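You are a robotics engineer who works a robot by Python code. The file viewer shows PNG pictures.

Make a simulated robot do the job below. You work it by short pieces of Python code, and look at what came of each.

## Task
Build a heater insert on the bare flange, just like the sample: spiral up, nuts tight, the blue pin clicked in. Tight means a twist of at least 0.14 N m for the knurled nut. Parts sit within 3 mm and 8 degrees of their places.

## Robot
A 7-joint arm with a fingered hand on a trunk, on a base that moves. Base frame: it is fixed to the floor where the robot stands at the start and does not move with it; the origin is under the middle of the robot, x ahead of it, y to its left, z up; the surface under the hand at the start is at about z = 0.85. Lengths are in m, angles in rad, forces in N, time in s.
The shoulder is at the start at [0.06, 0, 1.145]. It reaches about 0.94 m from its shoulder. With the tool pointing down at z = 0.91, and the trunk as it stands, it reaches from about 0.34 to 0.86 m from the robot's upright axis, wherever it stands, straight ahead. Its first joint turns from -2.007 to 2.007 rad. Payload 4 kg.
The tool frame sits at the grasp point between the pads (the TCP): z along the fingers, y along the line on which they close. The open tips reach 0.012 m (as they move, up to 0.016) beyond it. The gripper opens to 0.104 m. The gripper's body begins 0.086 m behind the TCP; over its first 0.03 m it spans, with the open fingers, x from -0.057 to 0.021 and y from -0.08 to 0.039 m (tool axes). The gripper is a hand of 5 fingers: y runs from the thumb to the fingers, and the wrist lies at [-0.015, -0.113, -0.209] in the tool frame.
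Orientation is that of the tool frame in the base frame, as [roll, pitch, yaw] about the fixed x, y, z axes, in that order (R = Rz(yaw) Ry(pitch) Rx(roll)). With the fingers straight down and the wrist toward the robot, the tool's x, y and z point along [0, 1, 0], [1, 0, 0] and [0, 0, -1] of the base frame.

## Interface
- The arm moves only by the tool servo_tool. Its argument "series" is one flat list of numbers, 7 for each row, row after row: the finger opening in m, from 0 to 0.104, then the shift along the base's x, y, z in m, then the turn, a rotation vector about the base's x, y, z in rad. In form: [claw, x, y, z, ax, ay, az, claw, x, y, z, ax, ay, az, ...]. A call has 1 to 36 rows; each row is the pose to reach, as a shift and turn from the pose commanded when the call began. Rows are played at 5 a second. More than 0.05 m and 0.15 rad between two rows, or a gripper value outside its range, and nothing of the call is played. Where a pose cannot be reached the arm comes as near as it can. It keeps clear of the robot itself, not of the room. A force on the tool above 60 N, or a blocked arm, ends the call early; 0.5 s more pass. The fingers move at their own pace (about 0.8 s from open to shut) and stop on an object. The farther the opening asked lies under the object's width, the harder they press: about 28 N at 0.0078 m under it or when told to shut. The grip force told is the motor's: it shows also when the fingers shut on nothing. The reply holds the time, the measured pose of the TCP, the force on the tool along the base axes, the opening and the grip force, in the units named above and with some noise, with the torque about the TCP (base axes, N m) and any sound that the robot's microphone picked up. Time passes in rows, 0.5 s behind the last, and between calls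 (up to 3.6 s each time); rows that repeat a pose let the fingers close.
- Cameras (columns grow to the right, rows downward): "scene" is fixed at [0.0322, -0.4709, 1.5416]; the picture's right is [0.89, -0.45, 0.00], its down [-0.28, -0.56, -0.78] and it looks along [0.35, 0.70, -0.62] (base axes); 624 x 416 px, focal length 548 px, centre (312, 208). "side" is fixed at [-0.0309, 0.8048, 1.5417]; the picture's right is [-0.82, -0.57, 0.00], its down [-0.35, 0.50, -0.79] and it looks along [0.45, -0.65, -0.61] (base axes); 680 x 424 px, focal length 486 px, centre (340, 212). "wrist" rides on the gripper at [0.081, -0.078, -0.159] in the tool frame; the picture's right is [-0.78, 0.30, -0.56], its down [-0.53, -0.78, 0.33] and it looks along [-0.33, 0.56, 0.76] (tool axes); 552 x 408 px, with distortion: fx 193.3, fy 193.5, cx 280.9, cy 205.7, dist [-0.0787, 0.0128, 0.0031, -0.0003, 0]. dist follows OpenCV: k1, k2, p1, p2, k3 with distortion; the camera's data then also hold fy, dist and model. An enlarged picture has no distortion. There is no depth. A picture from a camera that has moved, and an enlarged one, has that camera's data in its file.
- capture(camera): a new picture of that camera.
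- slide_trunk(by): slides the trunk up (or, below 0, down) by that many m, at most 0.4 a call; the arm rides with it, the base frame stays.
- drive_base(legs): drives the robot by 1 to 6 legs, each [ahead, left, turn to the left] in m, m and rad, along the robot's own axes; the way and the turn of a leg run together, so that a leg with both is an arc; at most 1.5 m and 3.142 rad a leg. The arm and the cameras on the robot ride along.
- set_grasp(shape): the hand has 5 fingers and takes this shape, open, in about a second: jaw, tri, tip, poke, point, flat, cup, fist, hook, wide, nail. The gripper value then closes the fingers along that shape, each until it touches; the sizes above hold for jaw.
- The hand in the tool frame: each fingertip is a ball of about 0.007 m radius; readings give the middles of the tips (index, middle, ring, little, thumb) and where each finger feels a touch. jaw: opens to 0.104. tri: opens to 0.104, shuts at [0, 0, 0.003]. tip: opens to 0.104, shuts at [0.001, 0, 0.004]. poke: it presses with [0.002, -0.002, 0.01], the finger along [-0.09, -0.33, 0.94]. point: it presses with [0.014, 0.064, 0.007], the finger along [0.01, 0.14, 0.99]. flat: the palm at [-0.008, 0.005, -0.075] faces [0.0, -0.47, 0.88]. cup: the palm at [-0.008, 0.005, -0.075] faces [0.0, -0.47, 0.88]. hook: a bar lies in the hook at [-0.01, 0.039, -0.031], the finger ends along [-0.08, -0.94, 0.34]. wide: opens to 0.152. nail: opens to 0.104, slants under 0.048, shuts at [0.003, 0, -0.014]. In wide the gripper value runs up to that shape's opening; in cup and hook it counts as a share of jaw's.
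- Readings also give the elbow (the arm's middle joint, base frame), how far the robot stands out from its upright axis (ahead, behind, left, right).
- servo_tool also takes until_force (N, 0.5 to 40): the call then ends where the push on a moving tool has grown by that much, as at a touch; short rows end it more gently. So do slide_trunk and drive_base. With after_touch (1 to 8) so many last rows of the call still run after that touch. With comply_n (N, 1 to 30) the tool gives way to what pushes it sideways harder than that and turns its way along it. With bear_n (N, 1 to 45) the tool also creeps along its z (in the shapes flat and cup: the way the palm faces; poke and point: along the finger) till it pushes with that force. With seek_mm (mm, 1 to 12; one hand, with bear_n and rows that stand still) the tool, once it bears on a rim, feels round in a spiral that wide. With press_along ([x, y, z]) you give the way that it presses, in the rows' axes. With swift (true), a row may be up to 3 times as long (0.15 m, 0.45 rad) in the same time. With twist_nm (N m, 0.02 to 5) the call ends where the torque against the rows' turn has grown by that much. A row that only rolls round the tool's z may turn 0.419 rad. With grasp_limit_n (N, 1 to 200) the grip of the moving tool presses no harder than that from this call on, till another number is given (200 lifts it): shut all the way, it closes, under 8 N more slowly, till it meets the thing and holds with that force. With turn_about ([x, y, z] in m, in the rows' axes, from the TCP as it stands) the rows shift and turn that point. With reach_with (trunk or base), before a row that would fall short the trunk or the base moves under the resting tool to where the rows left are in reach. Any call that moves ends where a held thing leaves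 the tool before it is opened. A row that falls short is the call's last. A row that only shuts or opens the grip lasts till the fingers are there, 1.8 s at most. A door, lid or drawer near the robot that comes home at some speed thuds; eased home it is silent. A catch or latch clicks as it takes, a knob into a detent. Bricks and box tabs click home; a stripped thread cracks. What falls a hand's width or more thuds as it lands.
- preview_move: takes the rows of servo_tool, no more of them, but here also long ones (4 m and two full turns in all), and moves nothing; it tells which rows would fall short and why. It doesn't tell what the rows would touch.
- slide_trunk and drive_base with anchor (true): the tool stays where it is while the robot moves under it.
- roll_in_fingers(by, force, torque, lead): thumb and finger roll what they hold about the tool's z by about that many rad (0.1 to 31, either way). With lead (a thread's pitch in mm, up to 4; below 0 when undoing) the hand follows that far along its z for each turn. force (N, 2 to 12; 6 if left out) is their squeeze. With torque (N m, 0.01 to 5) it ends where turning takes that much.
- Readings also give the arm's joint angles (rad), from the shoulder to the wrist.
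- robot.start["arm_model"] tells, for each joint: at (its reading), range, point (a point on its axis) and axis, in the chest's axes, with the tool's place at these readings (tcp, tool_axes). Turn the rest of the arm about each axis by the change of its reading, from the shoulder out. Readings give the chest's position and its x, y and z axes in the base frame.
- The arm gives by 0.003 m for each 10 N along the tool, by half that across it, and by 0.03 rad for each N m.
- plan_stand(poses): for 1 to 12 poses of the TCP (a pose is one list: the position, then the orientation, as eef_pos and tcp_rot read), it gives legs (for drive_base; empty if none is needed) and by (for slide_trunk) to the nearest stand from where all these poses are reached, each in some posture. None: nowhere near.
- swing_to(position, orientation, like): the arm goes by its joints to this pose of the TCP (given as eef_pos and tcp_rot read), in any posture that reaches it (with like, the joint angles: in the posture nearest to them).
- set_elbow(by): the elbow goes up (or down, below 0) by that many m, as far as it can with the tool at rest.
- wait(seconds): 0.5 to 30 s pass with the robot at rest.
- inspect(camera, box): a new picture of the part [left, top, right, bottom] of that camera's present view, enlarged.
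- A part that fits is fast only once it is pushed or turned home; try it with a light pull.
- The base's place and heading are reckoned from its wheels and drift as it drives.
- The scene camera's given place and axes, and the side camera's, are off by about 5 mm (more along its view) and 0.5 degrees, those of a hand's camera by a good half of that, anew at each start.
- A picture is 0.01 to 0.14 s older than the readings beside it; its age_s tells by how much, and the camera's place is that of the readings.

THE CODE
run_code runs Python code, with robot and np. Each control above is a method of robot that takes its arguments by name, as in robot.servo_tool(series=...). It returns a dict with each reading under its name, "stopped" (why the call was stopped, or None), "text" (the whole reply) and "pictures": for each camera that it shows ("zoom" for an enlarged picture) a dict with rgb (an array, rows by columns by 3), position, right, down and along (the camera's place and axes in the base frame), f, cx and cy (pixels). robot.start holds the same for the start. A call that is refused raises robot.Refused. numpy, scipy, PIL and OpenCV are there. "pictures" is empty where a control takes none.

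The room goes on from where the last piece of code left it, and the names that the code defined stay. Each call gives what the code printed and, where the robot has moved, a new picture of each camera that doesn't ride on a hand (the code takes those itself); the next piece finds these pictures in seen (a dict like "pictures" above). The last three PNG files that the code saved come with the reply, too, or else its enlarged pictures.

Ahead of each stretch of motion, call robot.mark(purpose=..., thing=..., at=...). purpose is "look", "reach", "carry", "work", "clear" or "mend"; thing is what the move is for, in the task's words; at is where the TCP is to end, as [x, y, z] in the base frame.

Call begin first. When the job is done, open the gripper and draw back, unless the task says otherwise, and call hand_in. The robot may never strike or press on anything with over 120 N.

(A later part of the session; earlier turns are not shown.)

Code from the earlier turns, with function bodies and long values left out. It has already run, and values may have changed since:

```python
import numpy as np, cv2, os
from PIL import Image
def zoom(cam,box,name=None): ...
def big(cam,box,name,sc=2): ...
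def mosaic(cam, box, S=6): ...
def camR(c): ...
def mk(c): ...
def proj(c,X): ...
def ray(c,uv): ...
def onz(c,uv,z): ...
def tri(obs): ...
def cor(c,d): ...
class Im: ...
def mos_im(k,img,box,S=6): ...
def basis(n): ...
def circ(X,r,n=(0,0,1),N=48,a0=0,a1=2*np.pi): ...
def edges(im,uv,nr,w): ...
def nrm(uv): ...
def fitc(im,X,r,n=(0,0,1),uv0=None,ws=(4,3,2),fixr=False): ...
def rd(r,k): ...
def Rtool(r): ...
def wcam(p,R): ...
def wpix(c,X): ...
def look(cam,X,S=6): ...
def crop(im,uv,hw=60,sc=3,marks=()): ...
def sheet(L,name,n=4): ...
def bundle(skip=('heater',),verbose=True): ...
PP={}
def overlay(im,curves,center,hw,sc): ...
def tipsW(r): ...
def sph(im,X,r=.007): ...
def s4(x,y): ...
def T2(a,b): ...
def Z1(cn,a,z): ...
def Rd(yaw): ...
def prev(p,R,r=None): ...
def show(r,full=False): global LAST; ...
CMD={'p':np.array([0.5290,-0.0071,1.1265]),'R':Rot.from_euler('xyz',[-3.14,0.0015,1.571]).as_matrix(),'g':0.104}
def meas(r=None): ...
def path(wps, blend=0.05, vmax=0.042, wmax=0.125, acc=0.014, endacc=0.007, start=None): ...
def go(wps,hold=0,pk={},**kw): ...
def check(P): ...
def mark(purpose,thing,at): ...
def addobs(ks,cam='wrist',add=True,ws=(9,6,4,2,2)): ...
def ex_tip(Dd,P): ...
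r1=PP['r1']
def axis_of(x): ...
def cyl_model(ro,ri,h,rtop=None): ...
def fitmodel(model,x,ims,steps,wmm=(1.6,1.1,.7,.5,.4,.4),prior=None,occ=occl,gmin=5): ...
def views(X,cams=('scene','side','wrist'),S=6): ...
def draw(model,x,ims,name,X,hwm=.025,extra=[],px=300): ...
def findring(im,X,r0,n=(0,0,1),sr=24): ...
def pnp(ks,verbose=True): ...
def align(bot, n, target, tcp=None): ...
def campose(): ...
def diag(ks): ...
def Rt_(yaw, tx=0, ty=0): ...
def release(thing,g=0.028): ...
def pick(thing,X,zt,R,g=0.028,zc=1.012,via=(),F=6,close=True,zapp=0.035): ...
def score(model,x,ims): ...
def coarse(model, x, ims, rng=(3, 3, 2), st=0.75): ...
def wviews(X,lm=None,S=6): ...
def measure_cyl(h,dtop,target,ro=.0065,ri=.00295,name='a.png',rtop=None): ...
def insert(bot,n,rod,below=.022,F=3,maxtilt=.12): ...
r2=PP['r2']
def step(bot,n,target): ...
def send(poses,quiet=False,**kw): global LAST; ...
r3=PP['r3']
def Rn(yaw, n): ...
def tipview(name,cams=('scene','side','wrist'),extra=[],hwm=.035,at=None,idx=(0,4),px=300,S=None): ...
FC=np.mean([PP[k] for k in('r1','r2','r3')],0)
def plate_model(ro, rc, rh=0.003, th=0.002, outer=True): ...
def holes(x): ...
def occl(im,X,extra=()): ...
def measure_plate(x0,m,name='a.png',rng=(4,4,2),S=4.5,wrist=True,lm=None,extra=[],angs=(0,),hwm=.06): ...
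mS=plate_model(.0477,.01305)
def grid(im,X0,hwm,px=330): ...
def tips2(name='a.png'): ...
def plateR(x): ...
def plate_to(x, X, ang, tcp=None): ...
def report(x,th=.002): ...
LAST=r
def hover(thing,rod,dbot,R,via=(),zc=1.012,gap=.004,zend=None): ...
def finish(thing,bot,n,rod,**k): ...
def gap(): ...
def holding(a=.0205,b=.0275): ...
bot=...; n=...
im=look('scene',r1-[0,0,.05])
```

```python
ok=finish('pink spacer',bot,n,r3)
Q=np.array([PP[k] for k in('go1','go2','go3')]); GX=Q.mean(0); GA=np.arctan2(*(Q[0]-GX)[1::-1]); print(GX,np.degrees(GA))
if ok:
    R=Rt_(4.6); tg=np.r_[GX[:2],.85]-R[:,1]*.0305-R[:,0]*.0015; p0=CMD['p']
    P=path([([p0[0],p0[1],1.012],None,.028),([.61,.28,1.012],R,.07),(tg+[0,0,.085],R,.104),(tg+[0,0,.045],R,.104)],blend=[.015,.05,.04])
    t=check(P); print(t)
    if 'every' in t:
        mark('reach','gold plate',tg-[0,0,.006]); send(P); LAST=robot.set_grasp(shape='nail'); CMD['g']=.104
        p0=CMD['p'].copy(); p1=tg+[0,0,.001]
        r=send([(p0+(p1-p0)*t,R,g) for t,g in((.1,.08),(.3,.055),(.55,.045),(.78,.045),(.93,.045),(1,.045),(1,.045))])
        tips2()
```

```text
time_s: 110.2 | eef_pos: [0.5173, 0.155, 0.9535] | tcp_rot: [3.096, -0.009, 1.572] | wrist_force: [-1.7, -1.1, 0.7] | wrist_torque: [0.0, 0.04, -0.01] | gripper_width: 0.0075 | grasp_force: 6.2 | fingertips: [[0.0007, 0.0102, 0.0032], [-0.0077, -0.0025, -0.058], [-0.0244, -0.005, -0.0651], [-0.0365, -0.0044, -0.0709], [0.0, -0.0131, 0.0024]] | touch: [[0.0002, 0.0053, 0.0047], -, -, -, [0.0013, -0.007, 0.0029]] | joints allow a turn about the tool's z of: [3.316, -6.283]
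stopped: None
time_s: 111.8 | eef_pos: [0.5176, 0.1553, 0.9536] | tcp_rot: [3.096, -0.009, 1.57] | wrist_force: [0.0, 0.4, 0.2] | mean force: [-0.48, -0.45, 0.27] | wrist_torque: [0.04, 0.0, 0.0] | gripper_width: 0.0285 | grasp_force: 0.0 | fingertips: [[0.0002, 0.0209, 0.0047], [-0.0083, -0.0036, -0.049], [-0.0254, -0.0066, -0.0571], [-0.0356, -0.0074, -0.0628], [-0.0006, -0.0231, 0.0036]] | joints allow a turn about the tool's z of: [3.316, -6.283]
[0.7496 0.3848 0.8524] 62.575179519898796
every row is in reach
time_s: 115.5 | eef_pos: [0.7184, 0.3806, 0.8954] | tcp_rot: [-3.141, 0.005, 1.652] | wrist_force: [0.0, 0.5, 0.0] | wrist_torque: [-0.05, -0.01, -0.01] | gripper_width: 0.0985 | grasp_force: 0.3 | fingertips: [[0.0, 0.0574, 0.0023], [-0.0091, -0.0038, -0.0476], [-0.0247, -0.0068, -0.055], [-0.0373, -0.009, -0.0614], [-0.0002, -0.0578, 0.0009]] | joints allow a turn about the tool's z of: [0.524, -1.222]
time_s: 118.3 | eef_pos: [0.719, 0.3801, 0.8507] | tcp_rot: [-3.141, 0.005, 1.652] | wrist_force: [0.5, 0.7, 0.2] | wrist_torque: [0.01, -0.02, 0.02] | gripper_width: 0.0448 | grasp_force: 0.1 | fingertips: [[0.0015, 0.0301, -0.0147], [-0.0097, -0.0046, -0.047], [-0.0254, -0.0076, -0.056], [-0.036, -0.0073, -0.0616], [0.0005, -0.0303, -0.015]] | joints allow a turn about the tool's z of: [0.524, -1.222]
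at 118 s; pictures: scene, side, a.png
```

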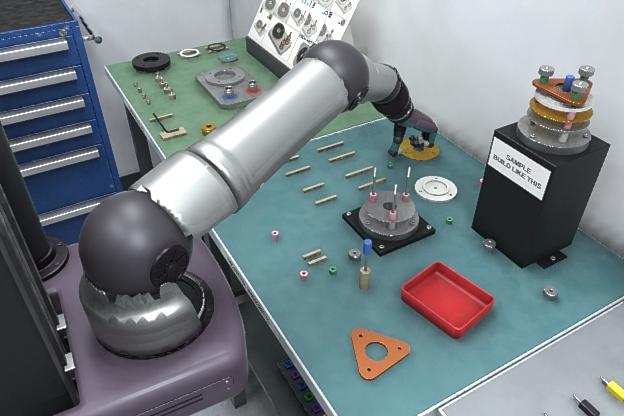

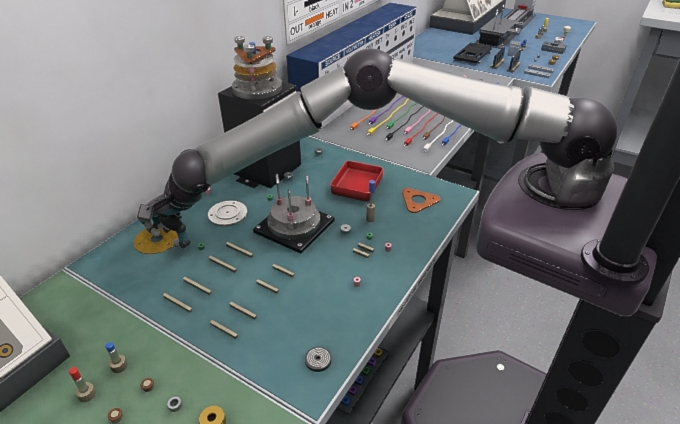

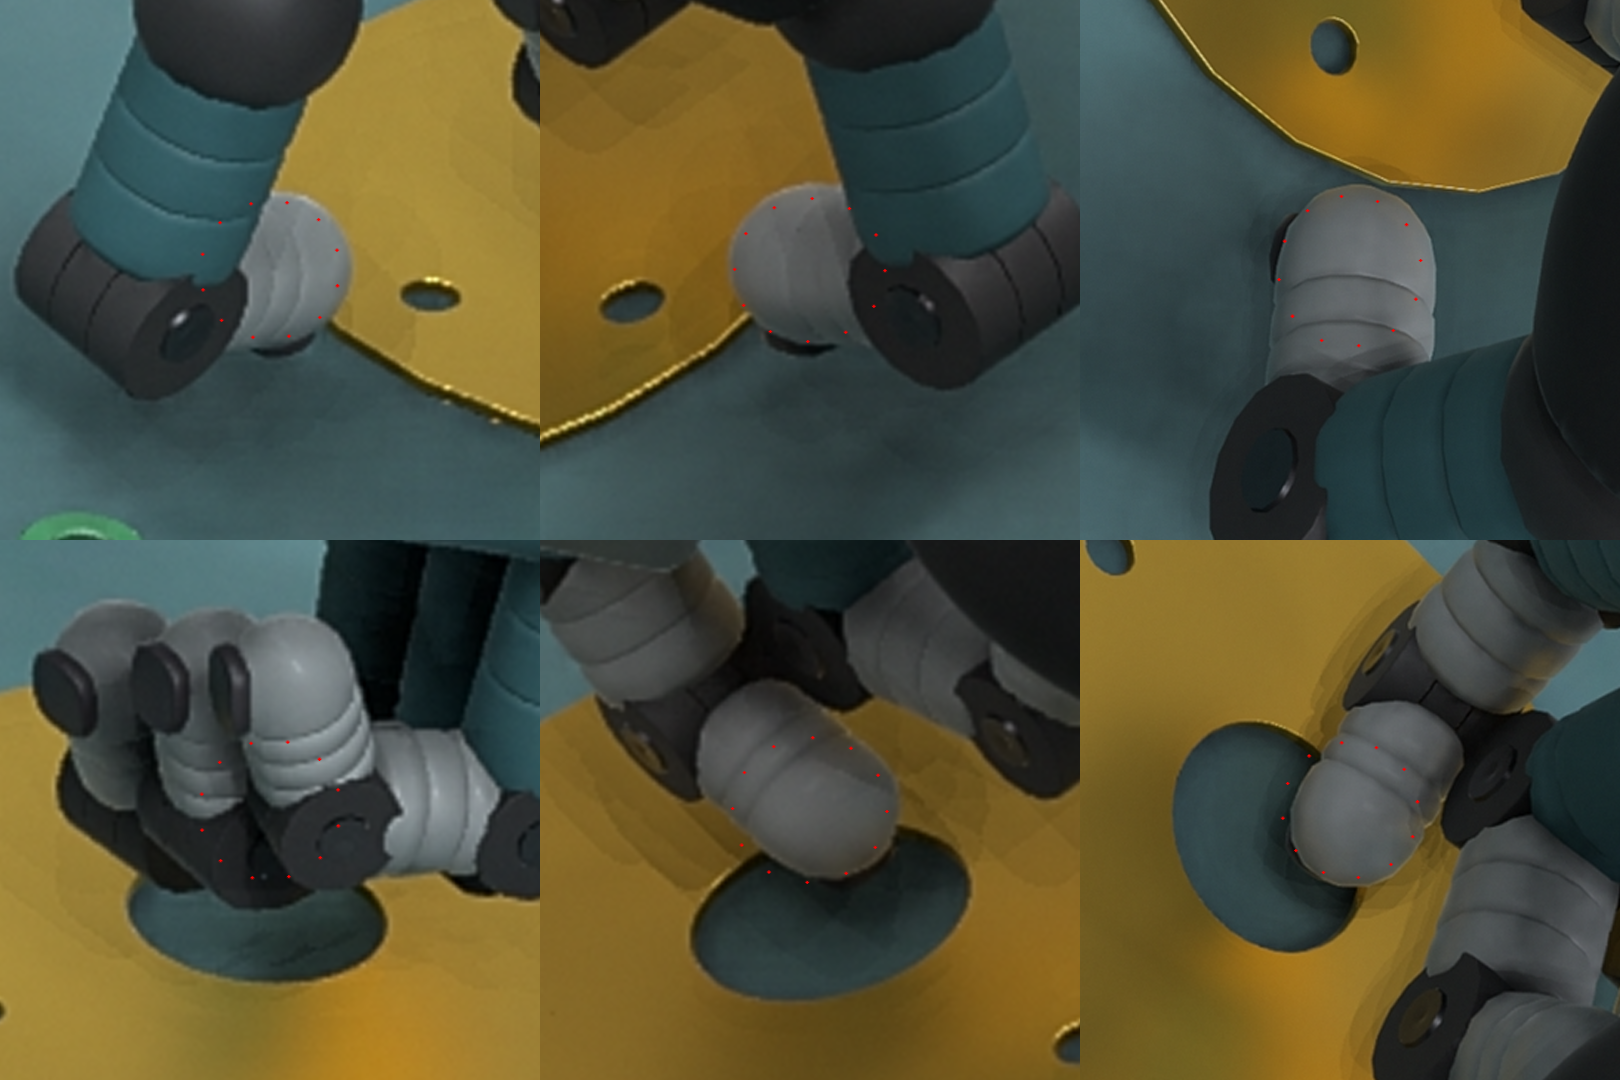

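```python
p0=CMD['p']+R[:,0]*.0008
r=send([(p0-[0,0,dz],R,.045) for dz in (.003,.006,.008,.010,.012)],until_force=3)
p0=CMD['p'].copy()
r=send([(p0,R,0)]*3,grasp_limit_n=5,bear_n=3)
tips2()
```

```text
time_s: 120.0 | eef_pos: [0.7186, 0.3801, 0.8437] | tcp_rot: [-3.141, 0.005, 1.652] | wrist_force: [0.2, 1.0, 1.6] | wrist_torque: [-0.01, -0.07, 0.01] | gripper_width: 0.045 | grasp_force: 0.1 | fingertips: [[0.0014, 0.0294, -0.0147], [-0.0097, -0.0046, -0.047], [-0.0255, -0.0065, -0.055], [-0.036, -0.0073, -0.0616], [0.0005, -0.0303, -0.015]] | touch: [[0.0044, 0.0269, -0.0067], -, -, -, -] | joints allow a turn about the tool's z of: [0.524, -1.222] | stopped in row 5: the force on the tool changed by as much as was asked; the commanded pose now lies on the row's line, as far along as the tool got
time_s: 122.1 | eef_pos: [0.719, 0.3799, 0.8437] | tcp_rot: [-3.141, 0.003, 1.652] | wrist_force: [-1.2, 0.3, 3.2] | mean force: [-0.23, -0.95, 2.84] | wrist_torque: [0.04, 0.0, -0.02] | gripper_width: 0.0294 | grasp_force: 5.1 | fingertips: [[0.0022, 0.0204, -0.0138], [-0.0092, -0.0031, -0.0556], [-0.0246, -0.0059, -0.0632], [-0.0359, -0.0066, -0.0696], [0.0019, -0.0246, -0.0152]] | touch: [[0.002, 0.0166, -0.007], -, -, -, [-0.0019, -0.0179, -0.0071]] | joints allow a turn about the tool's z of: [0.524, -1.222]
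at 122 s; pictures: scene, side, a.png
```

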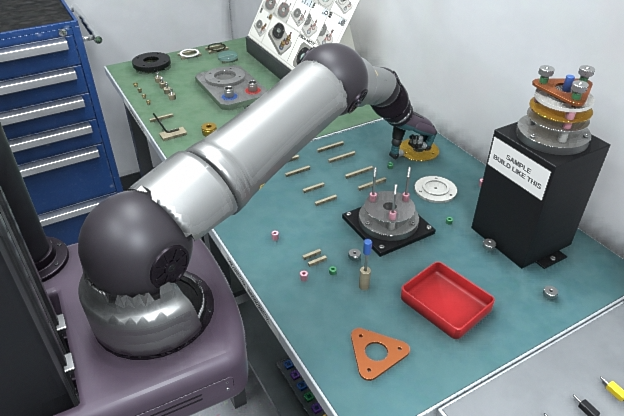

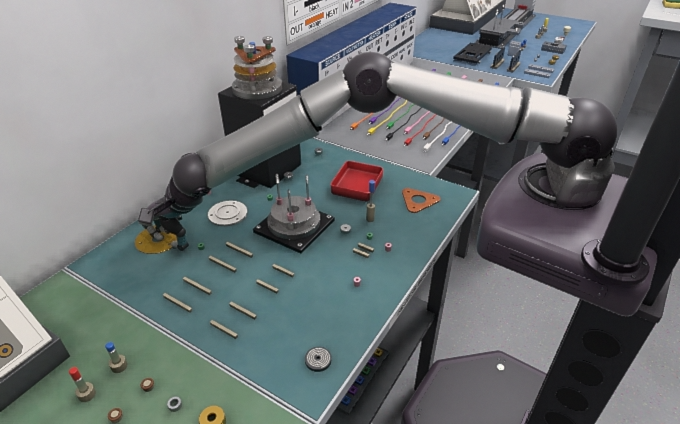

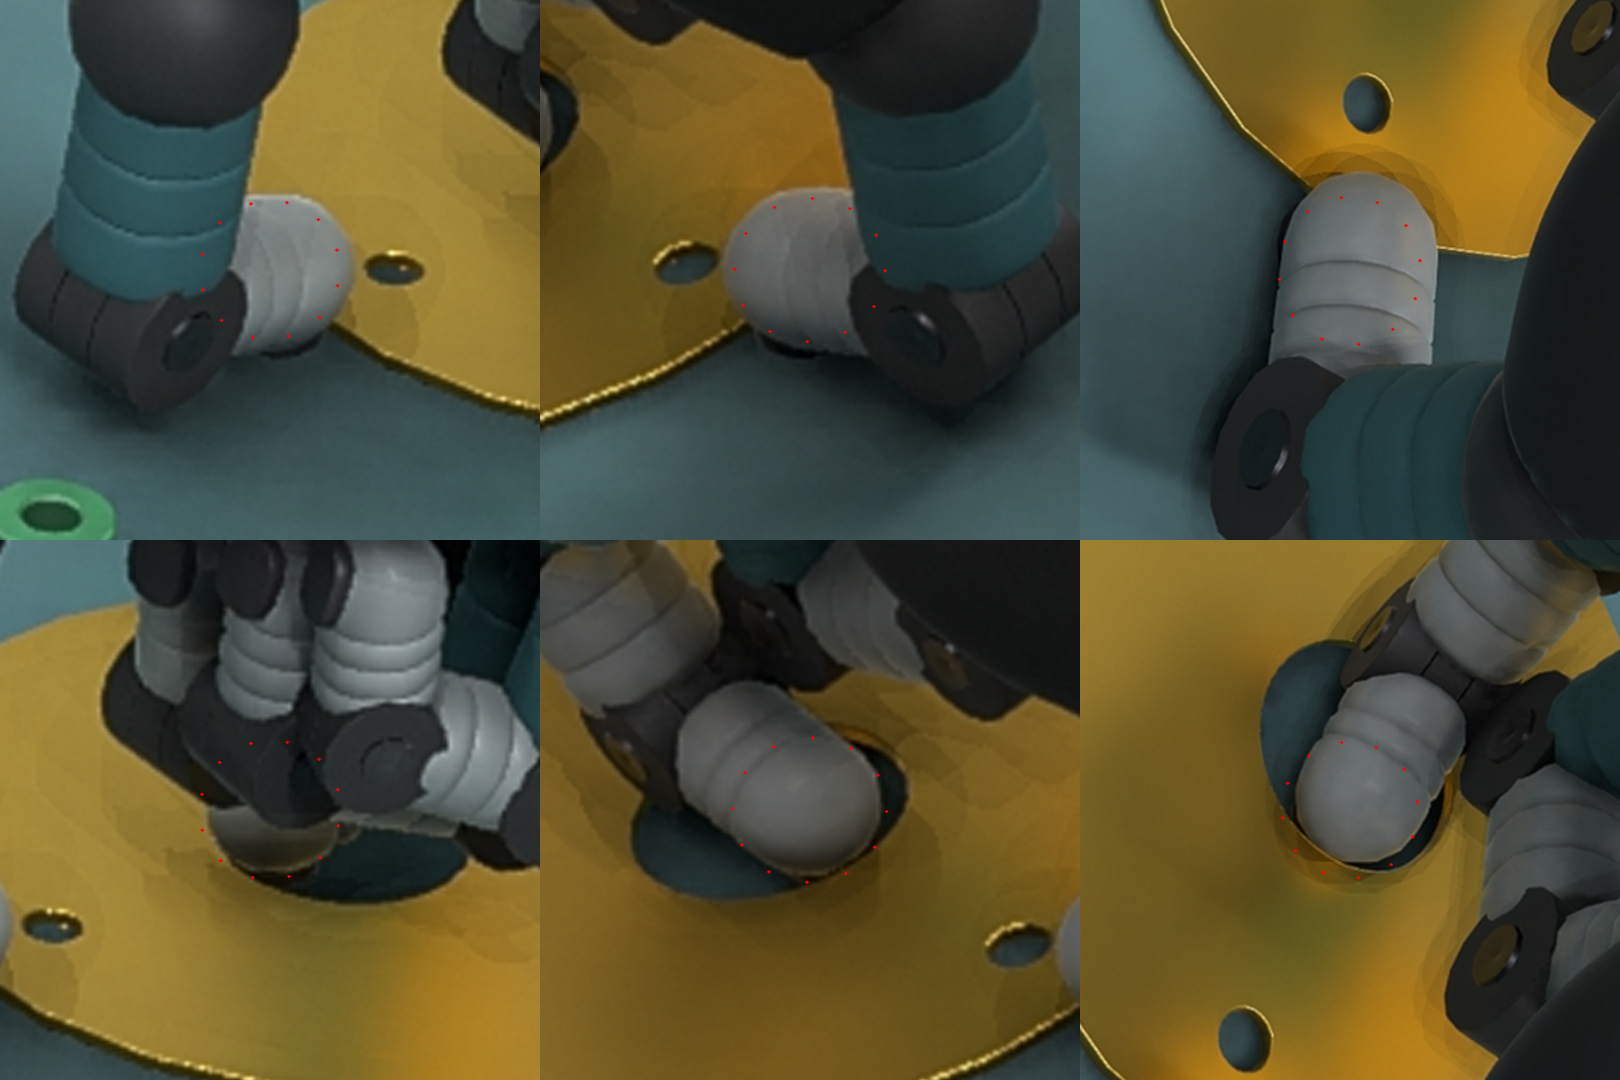

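```python
xg=measure_plate(np.r_[GX,0,0,GA],mS,name='b.png',wrist=False,rng=(3,3,2))
mark('carry','gold plate',[FC[0],FC[1],0.92])
p1=CMD['p'].copy(); pg,Rg=meas()
r=send([(p1+[0,0,dz],R,0) for dz in(.002,.005,.009,.014,.02)])
tips2()
x0=xg.copy(); x0[:3]+=meas()[0]-pg
xg2=measure_plate(x0,mS,name='b.png',wrist=False,rng=(3,3,6))
```

```text
plate [0.7479 0.3829 0.8524] tilt [0.03 0.06] hole at 61.23 {'med': 0.079, 'n': 162, 'sd': array([0.06, 0.06, 0.05, 1.38, 2.24, 2.3 ])}
time_s: 123.7 | eef_pos: [0.7181, 0.3794, 0.8577] | tcp_rot: [-3.141, 0.005, 1.652] | wrist_force: [-0.6, -0.4, -0.3] | wrist_torque: [0.02, 0.01, -0.01] | gripper_width: 0.0175 | grasp_force: 0.0 | fingertips: [[0.0029, 0.0127, -0.0138], [-0.009, -0.0045, -0.047], [-0.0248, -0.0074, -0.0565], [-0.0363, -0.0078, -0.0616], [0.0019, -0.0181, -0.0151]] | joints allow a turn about the tool's z of: [0.524, -1.222] | stopped in row 5: the held thing left the tool; the commanded pose is now the measured one
plate [0.7503 0.3832 0.8685] tilt [-0.7   0.55] hole at 60.86 {'med': 0.189, 'n': 29, 'sd': array([0.18, 0.21, 0.18, 5.01, 7.75, 7.17])}
at 125 s; pictures: scene, side, a.png, b.png
```

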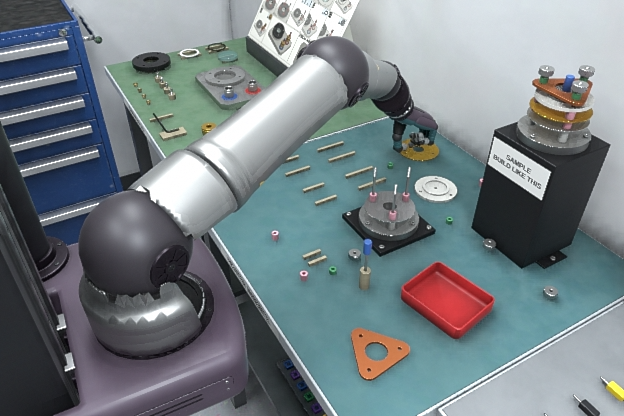

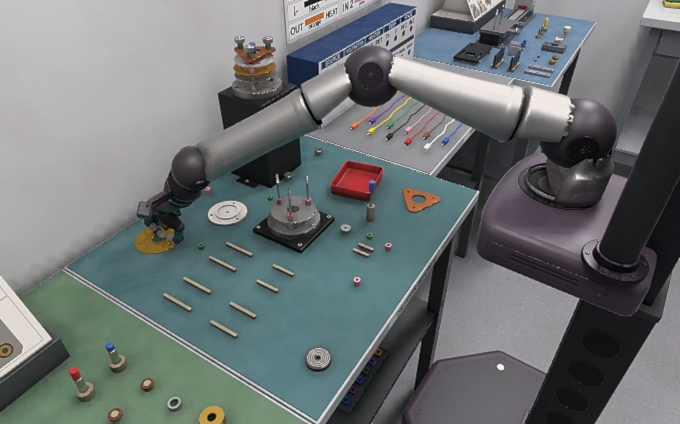

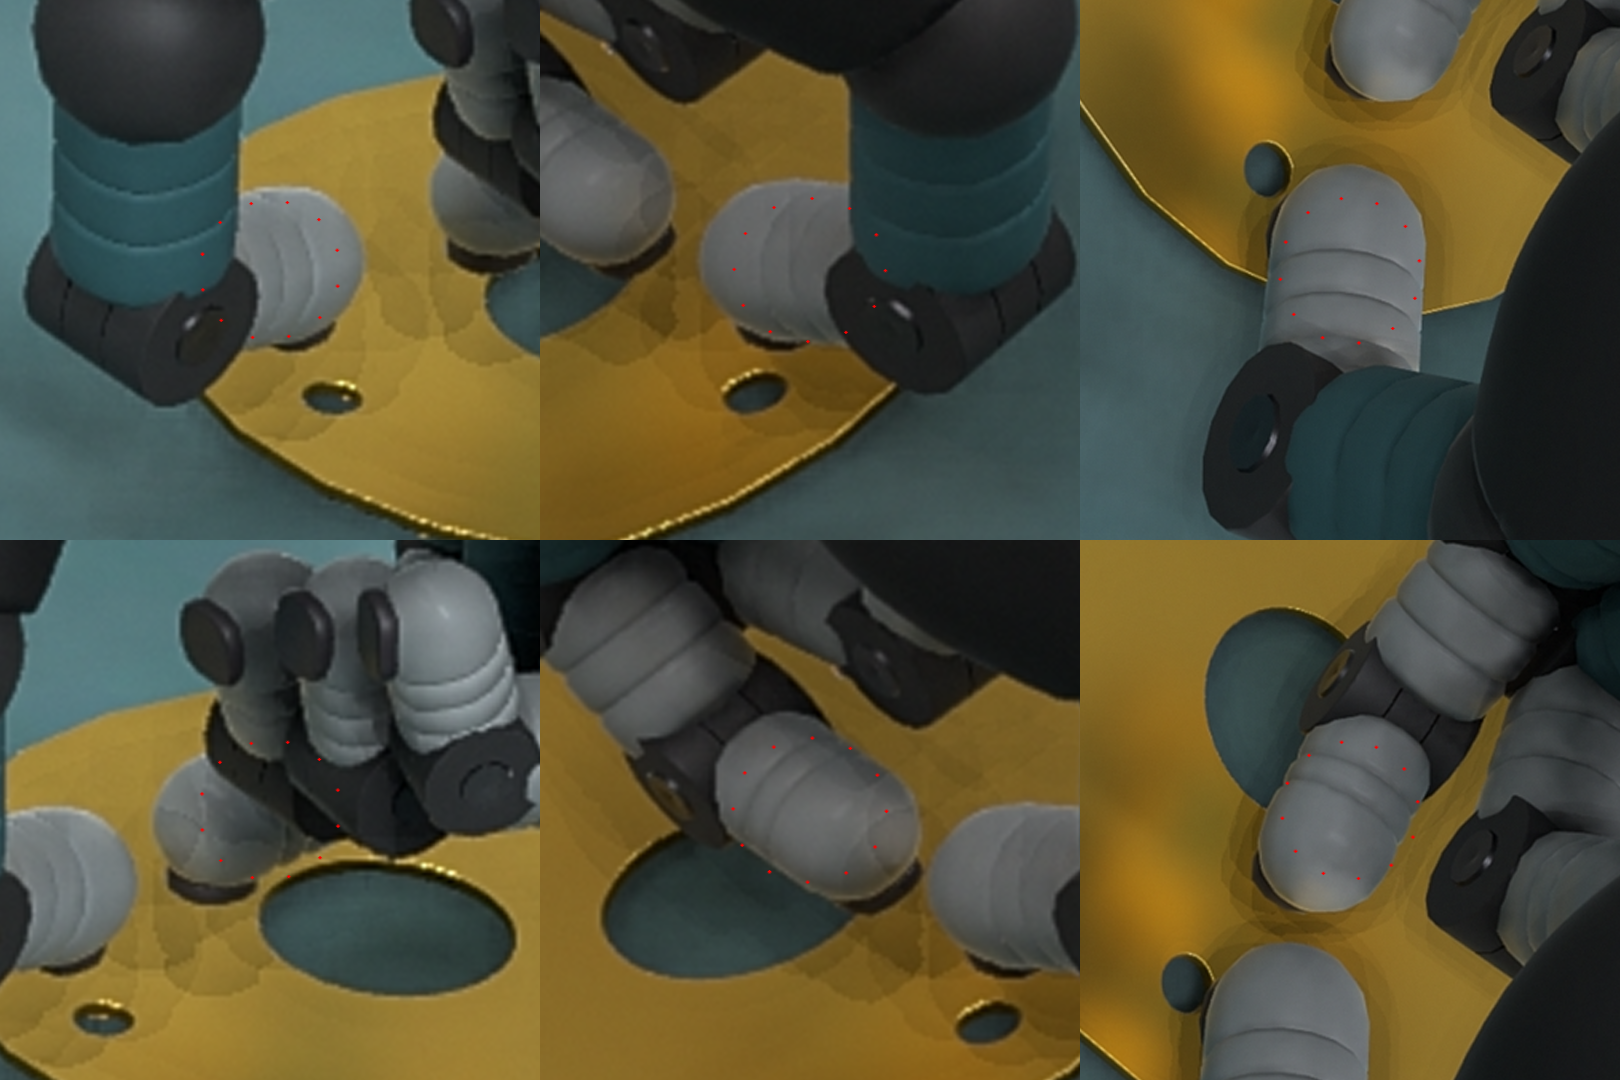

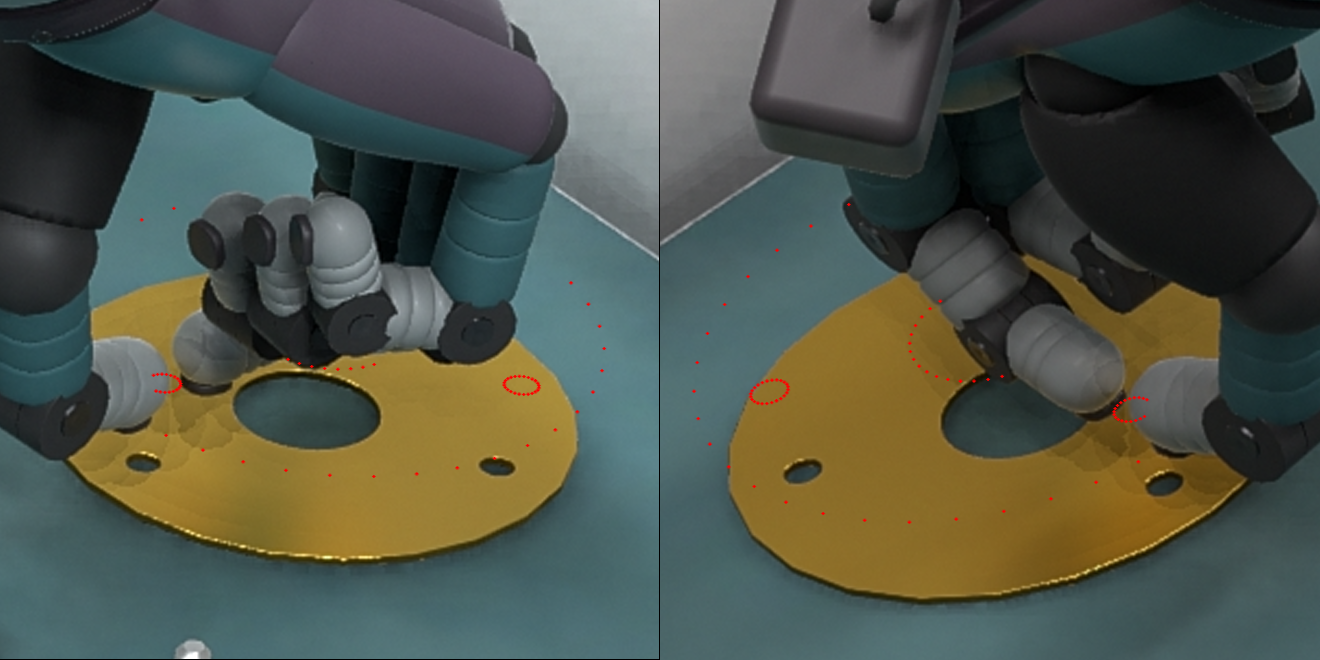

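```python
xg=measure_plate(xg,mS,name='b.png',wrist=False,rng=(4,4,1))
GX=xg[:3].copy(); yaw=np.degrees(xg[5])-120+62; print(yaw)
R=Rt_(yaw,-1.2); tg=np.r_[GX[:2],.85]-Rt_(yaw)[:,1]*.0305-R[:,0]*.0012
mark('mend','gold plate',tg-[0,0,.006])
p0=CMD['p'].copy()
r=send([(np.r_[tg[:2],.856],R,.044),(np.r_[tg[:2],.853],R,.044)]+[(np.r_[tg[:2],z],R,.044) for z in(.849,.846,.844,.842,.840,.838)],until_force=5,grasp_limit_n=14)
p0=CMD['p'].copy()
r=send([(p0,R,0)]*3,grasp_limit_n=14,bear_n=7)
tips2()
xg2=measure_plate(xg,mS,name='b.png',wrist=False,rng=(3,3,2))
```

```text
plate [0.7478 0.3834 0.8524] tilt [0.01 0.13] hole at 61.66 {'med': 0.07, 'n': 204, 'sd': array([0.05, 0.04, 0.04, 1.25, 1.87, 1.91])}
3.6637351634283135
time_s: 126.7 | eef_pos: [0.7171, 0.381, 0.8442] | tcp_rot: [3.126, 0.005, 1.635] | wrist_force: [0.9, 0.1, 0.7] | wrist_torque: [0.02, -0.01, 0.04] | gripper_width: 0.0439 | grasp_force: 0.0 | fingertips: [[0.0013, 0.0293, -0.0139], [-0.009, -0.0045, -0.047], [-0.0248, -0.0068, -0.0552], [-0.0376, -0.008, -0.0613], [0.0011, -0.0298, -0.0151]] | touch: [[0.0053, 0.0267, -0.0059], -, -, -, [-0.0019, -0.0244, -0.0072]] | joints allow a turn about the tool's z of: [0.524, -1.222] | stopped in row 8: the force on the tool changed by as much as was asked; the commanded pose now lies on the row's line, as far along as the tool got
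time_s: 128.5 | eef_pos: [0.7169, 0.3809, 0.8439] | tcp_rot: [3.126, 0.005, 1.637] | wrist_force: [-2.9, -1.4, 7.0] | mean force: [-2.03, -0.9, 7.76] | wrist_torque: [0.02, 0.08, -0.01] | gripper_width: 0.029 | grasp_force: 13.6 | fingertips: [[0.001, 0.0212, -0.0136], [-0.0086, -0.0042, -0.0566], [-0.0235, -0.0059, -0.063], [-0.0358, -0.0063, -0.0681], [0.0021, -0.0236, -0.0147]] | touch: [[0.001, 0.0161, -0.0068], -, -, -, [0.0006, -0.0184, -0.0072]] | joints allow a turn about the tool's z of: [0.524, -1.222]
plate [0.7465 0.3828 0.8524] tilt [0.05 0.12] hole at 61.3 {'med': 0.085, 'n': 164, 'sd': array([0.06, 0.05, 0.05, 1.4 , 2.15, 2.21])}
at 129 s; pictures: scene, side, a.png, b.png
```

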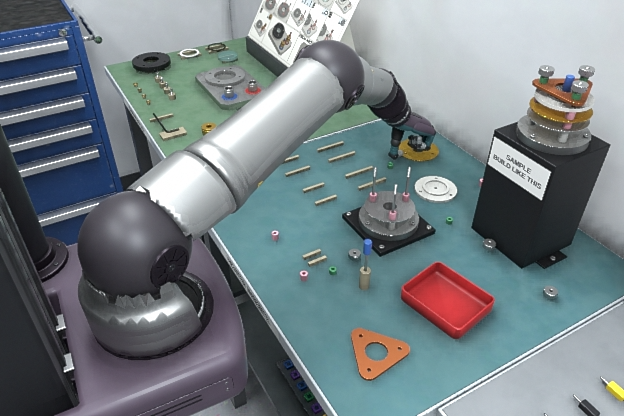

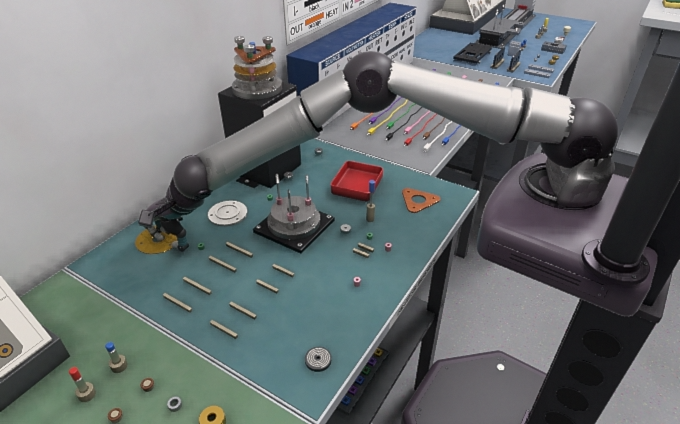

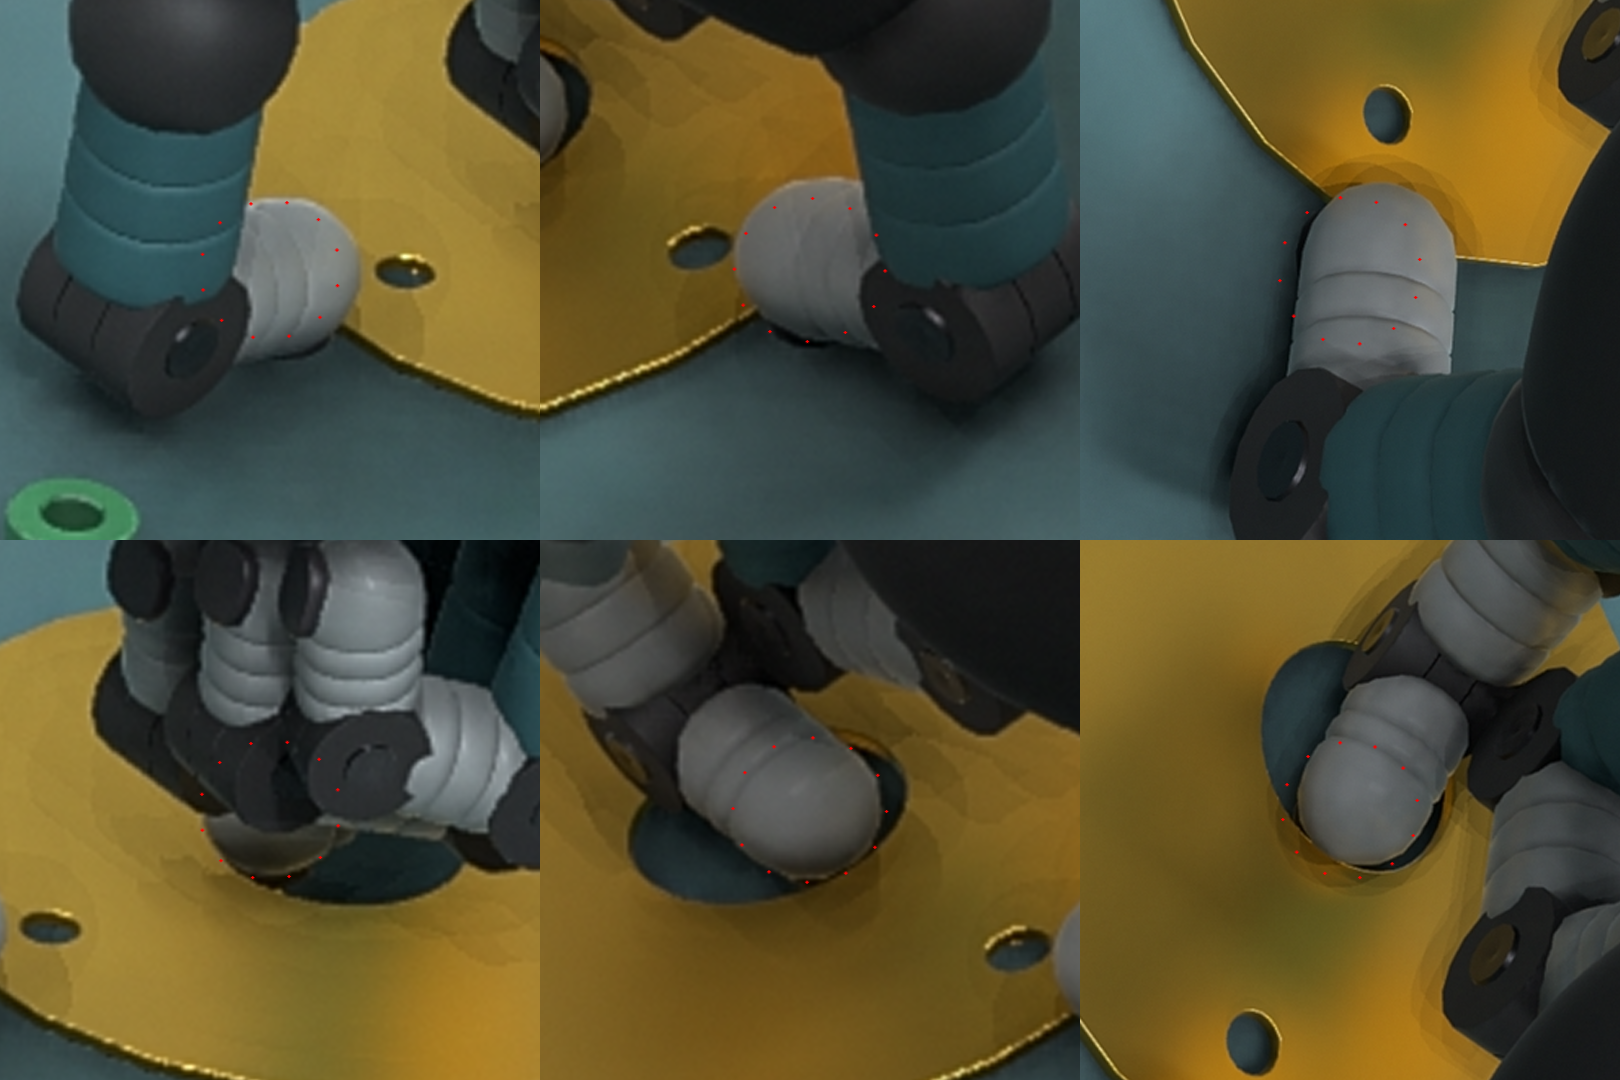

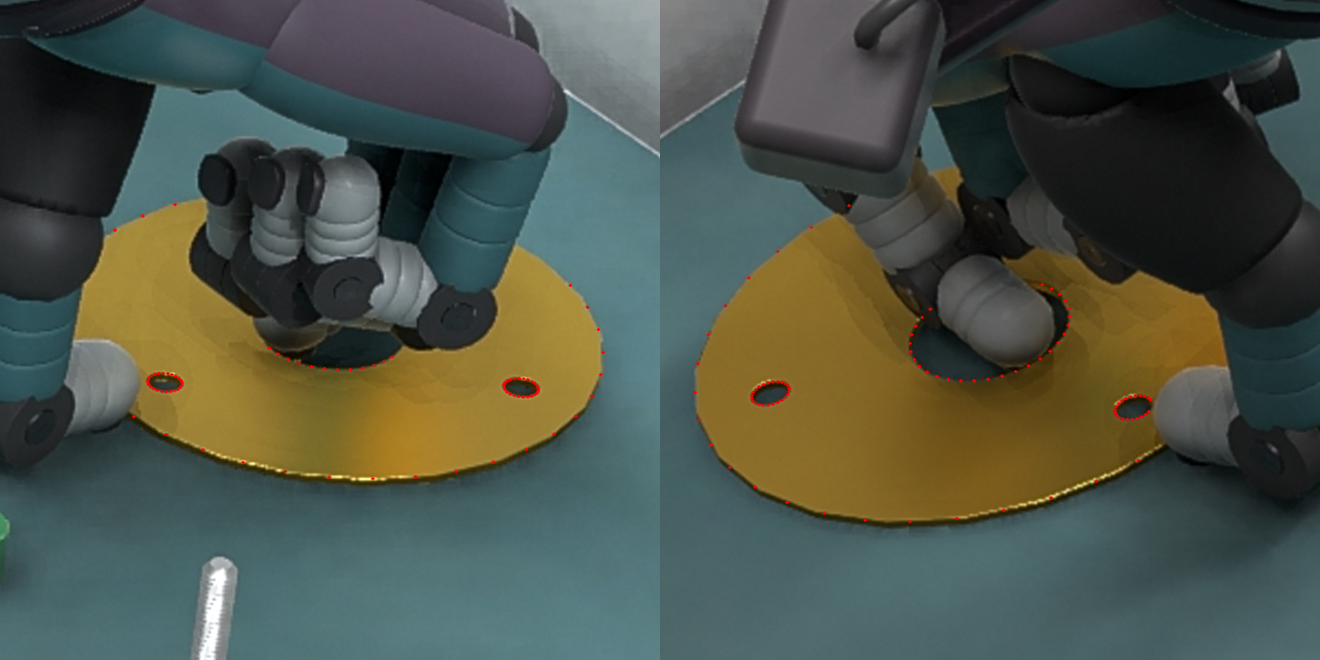

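```python
p1=CMD['p'].copy(); pg,Rg=meas(); print(p1,pg)
r=send([(p1+[0,0,dz],R,0) for dz in(.001,.002,.003,.004,.005,.006)])
xg3=measure_plate(xg2,mS,name='b.png',wrist=False,rng=(2,2,5))
tips2()
```

```text
[0.7175 0.3802 0.8418] [0.7169 0.3809 0.8439]
time_s: 130.3 | eef_pos: [0.7175, 0.3804, 0.8463] | tcp_rot: [3.126, 0.005, 1.635] | wrist_force: [1.5, 0.1, -0.7] | wrist_torque: [-0.04, 0.06, -0.01] | gripper_width: 0.0276 | grasp_force: 13.2 | fingertips: [[0.0029, 0.0201, -0.0135], [-0.0088, -0.003, -0.0583], [-0.0252, -0.0046, -0.0651], [-0.0373, -0.0052, -0.0709], [0.0022, -0.0235, -0.0131]] | touch: [[0.0003, 0.0158, -0.0075], -, -, -, [0.0005, -0.0191, -0.0082]] | joints allow a turn about the tool's z of: [0.524, -1.222]
plate [0.7459 0.3822 0.854 ] tilt [-0.91  0.23] hole at 60.69 {'med': 0.086, 'n': 167, 'sd': array([0.07, 0.05, 0.05, 1.42, 2.24, 2.34])}
at 130 s; pictures: scene, side, b.png, a.png
```

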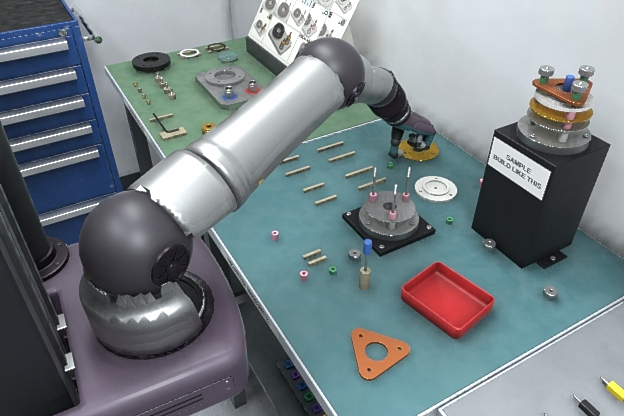

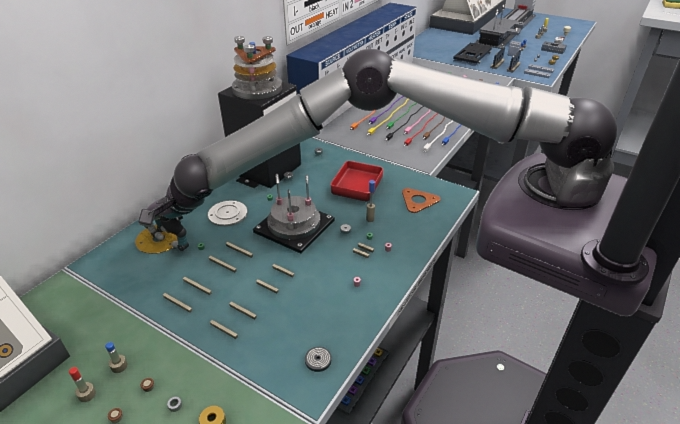

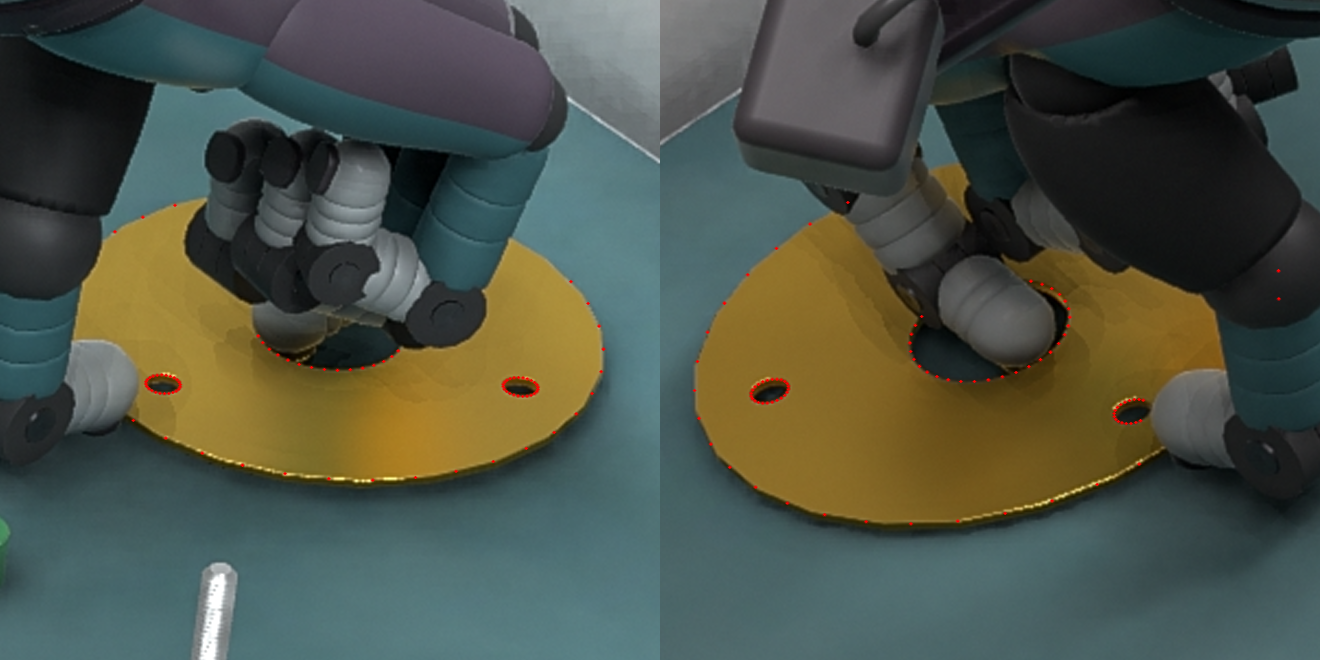

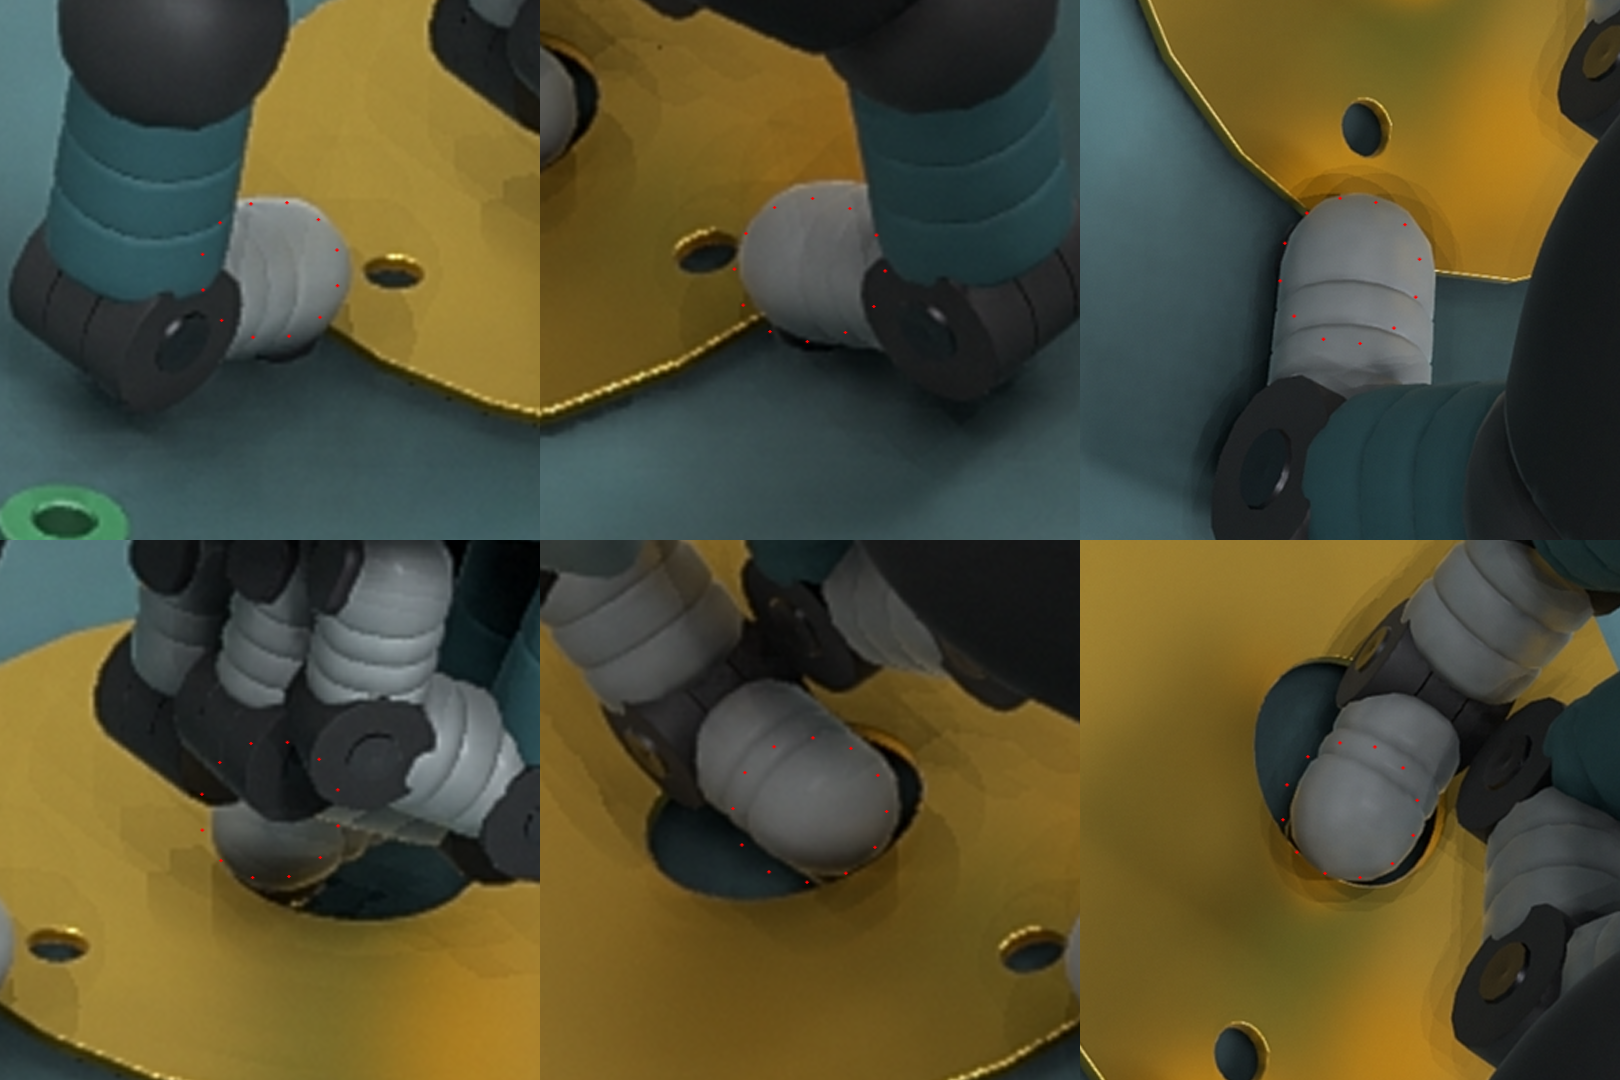

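```python
def wz(box): return zoom('wrist',box)['rgb']
BOX=[250,195,342,263]
wa=wz(BOX); pg,Rg=meas(); p1=CMD['p'].copy()
mark('carry','gold plate',[FC[0],FC[1],0.92])
r=send([(p1+[0,0,dz],R,0) for dz in(.001,.003,.005,.008,.010,.011)])
wb=wz(BOX)
x0=xg3.copy(); x0[:3]+=meas()[0]-pg
xg4=measure_plate(x0,mS,name='b.png',wrist=False,rng=(2,2,4))
print(xg3[:3]-pg,xg4[:3]-meas()[0])
Image.fromarray(np.hstack([wa,wb,cv2.absdiff(wa,wb)*3])).save('a.png')
```

```text
time_s: 131.6 | eef_pos: [0.7172, 0.3802, 0.8558] | tcp_rot: [3.126, 0.005, 1.635] | wrist_force: [-1.0, 0.3, -0.8] | wrist_torque: [0.0, 0.02, -0.03] | gripper_width: 0.0276 | grasp_force: 14.1 | fingertips: [[0.0029, 0.0201, -0.0135], [-0.0088, -0.003, -0.0583], [-0.0252, -0.0046, -0.0651], [-0.0373, -0.0052, -0.0709], [0.0022, -0.0235, -0.0131]] | touch: [[0.0004, 0.017, -0.007], -, -, -, [-0.0001, -0.0195, -0.0073]] | joints allow a turn about the tool's z of: [0.524, -1.222]
plate [0.7464 0.3819 0.8646] tilt [-0.94  0.29] hole at 60.71 {'med': 0.094, 'n': 155, 'sd': array([0.07, 0.06, 0.05, 1.43, 2.24, 2.49])}
[0.0284 0.0018 0.0077] [0.0292 0.0017 0.0088]
at 132 s; pictures: scene, side, b.png, a.png
```

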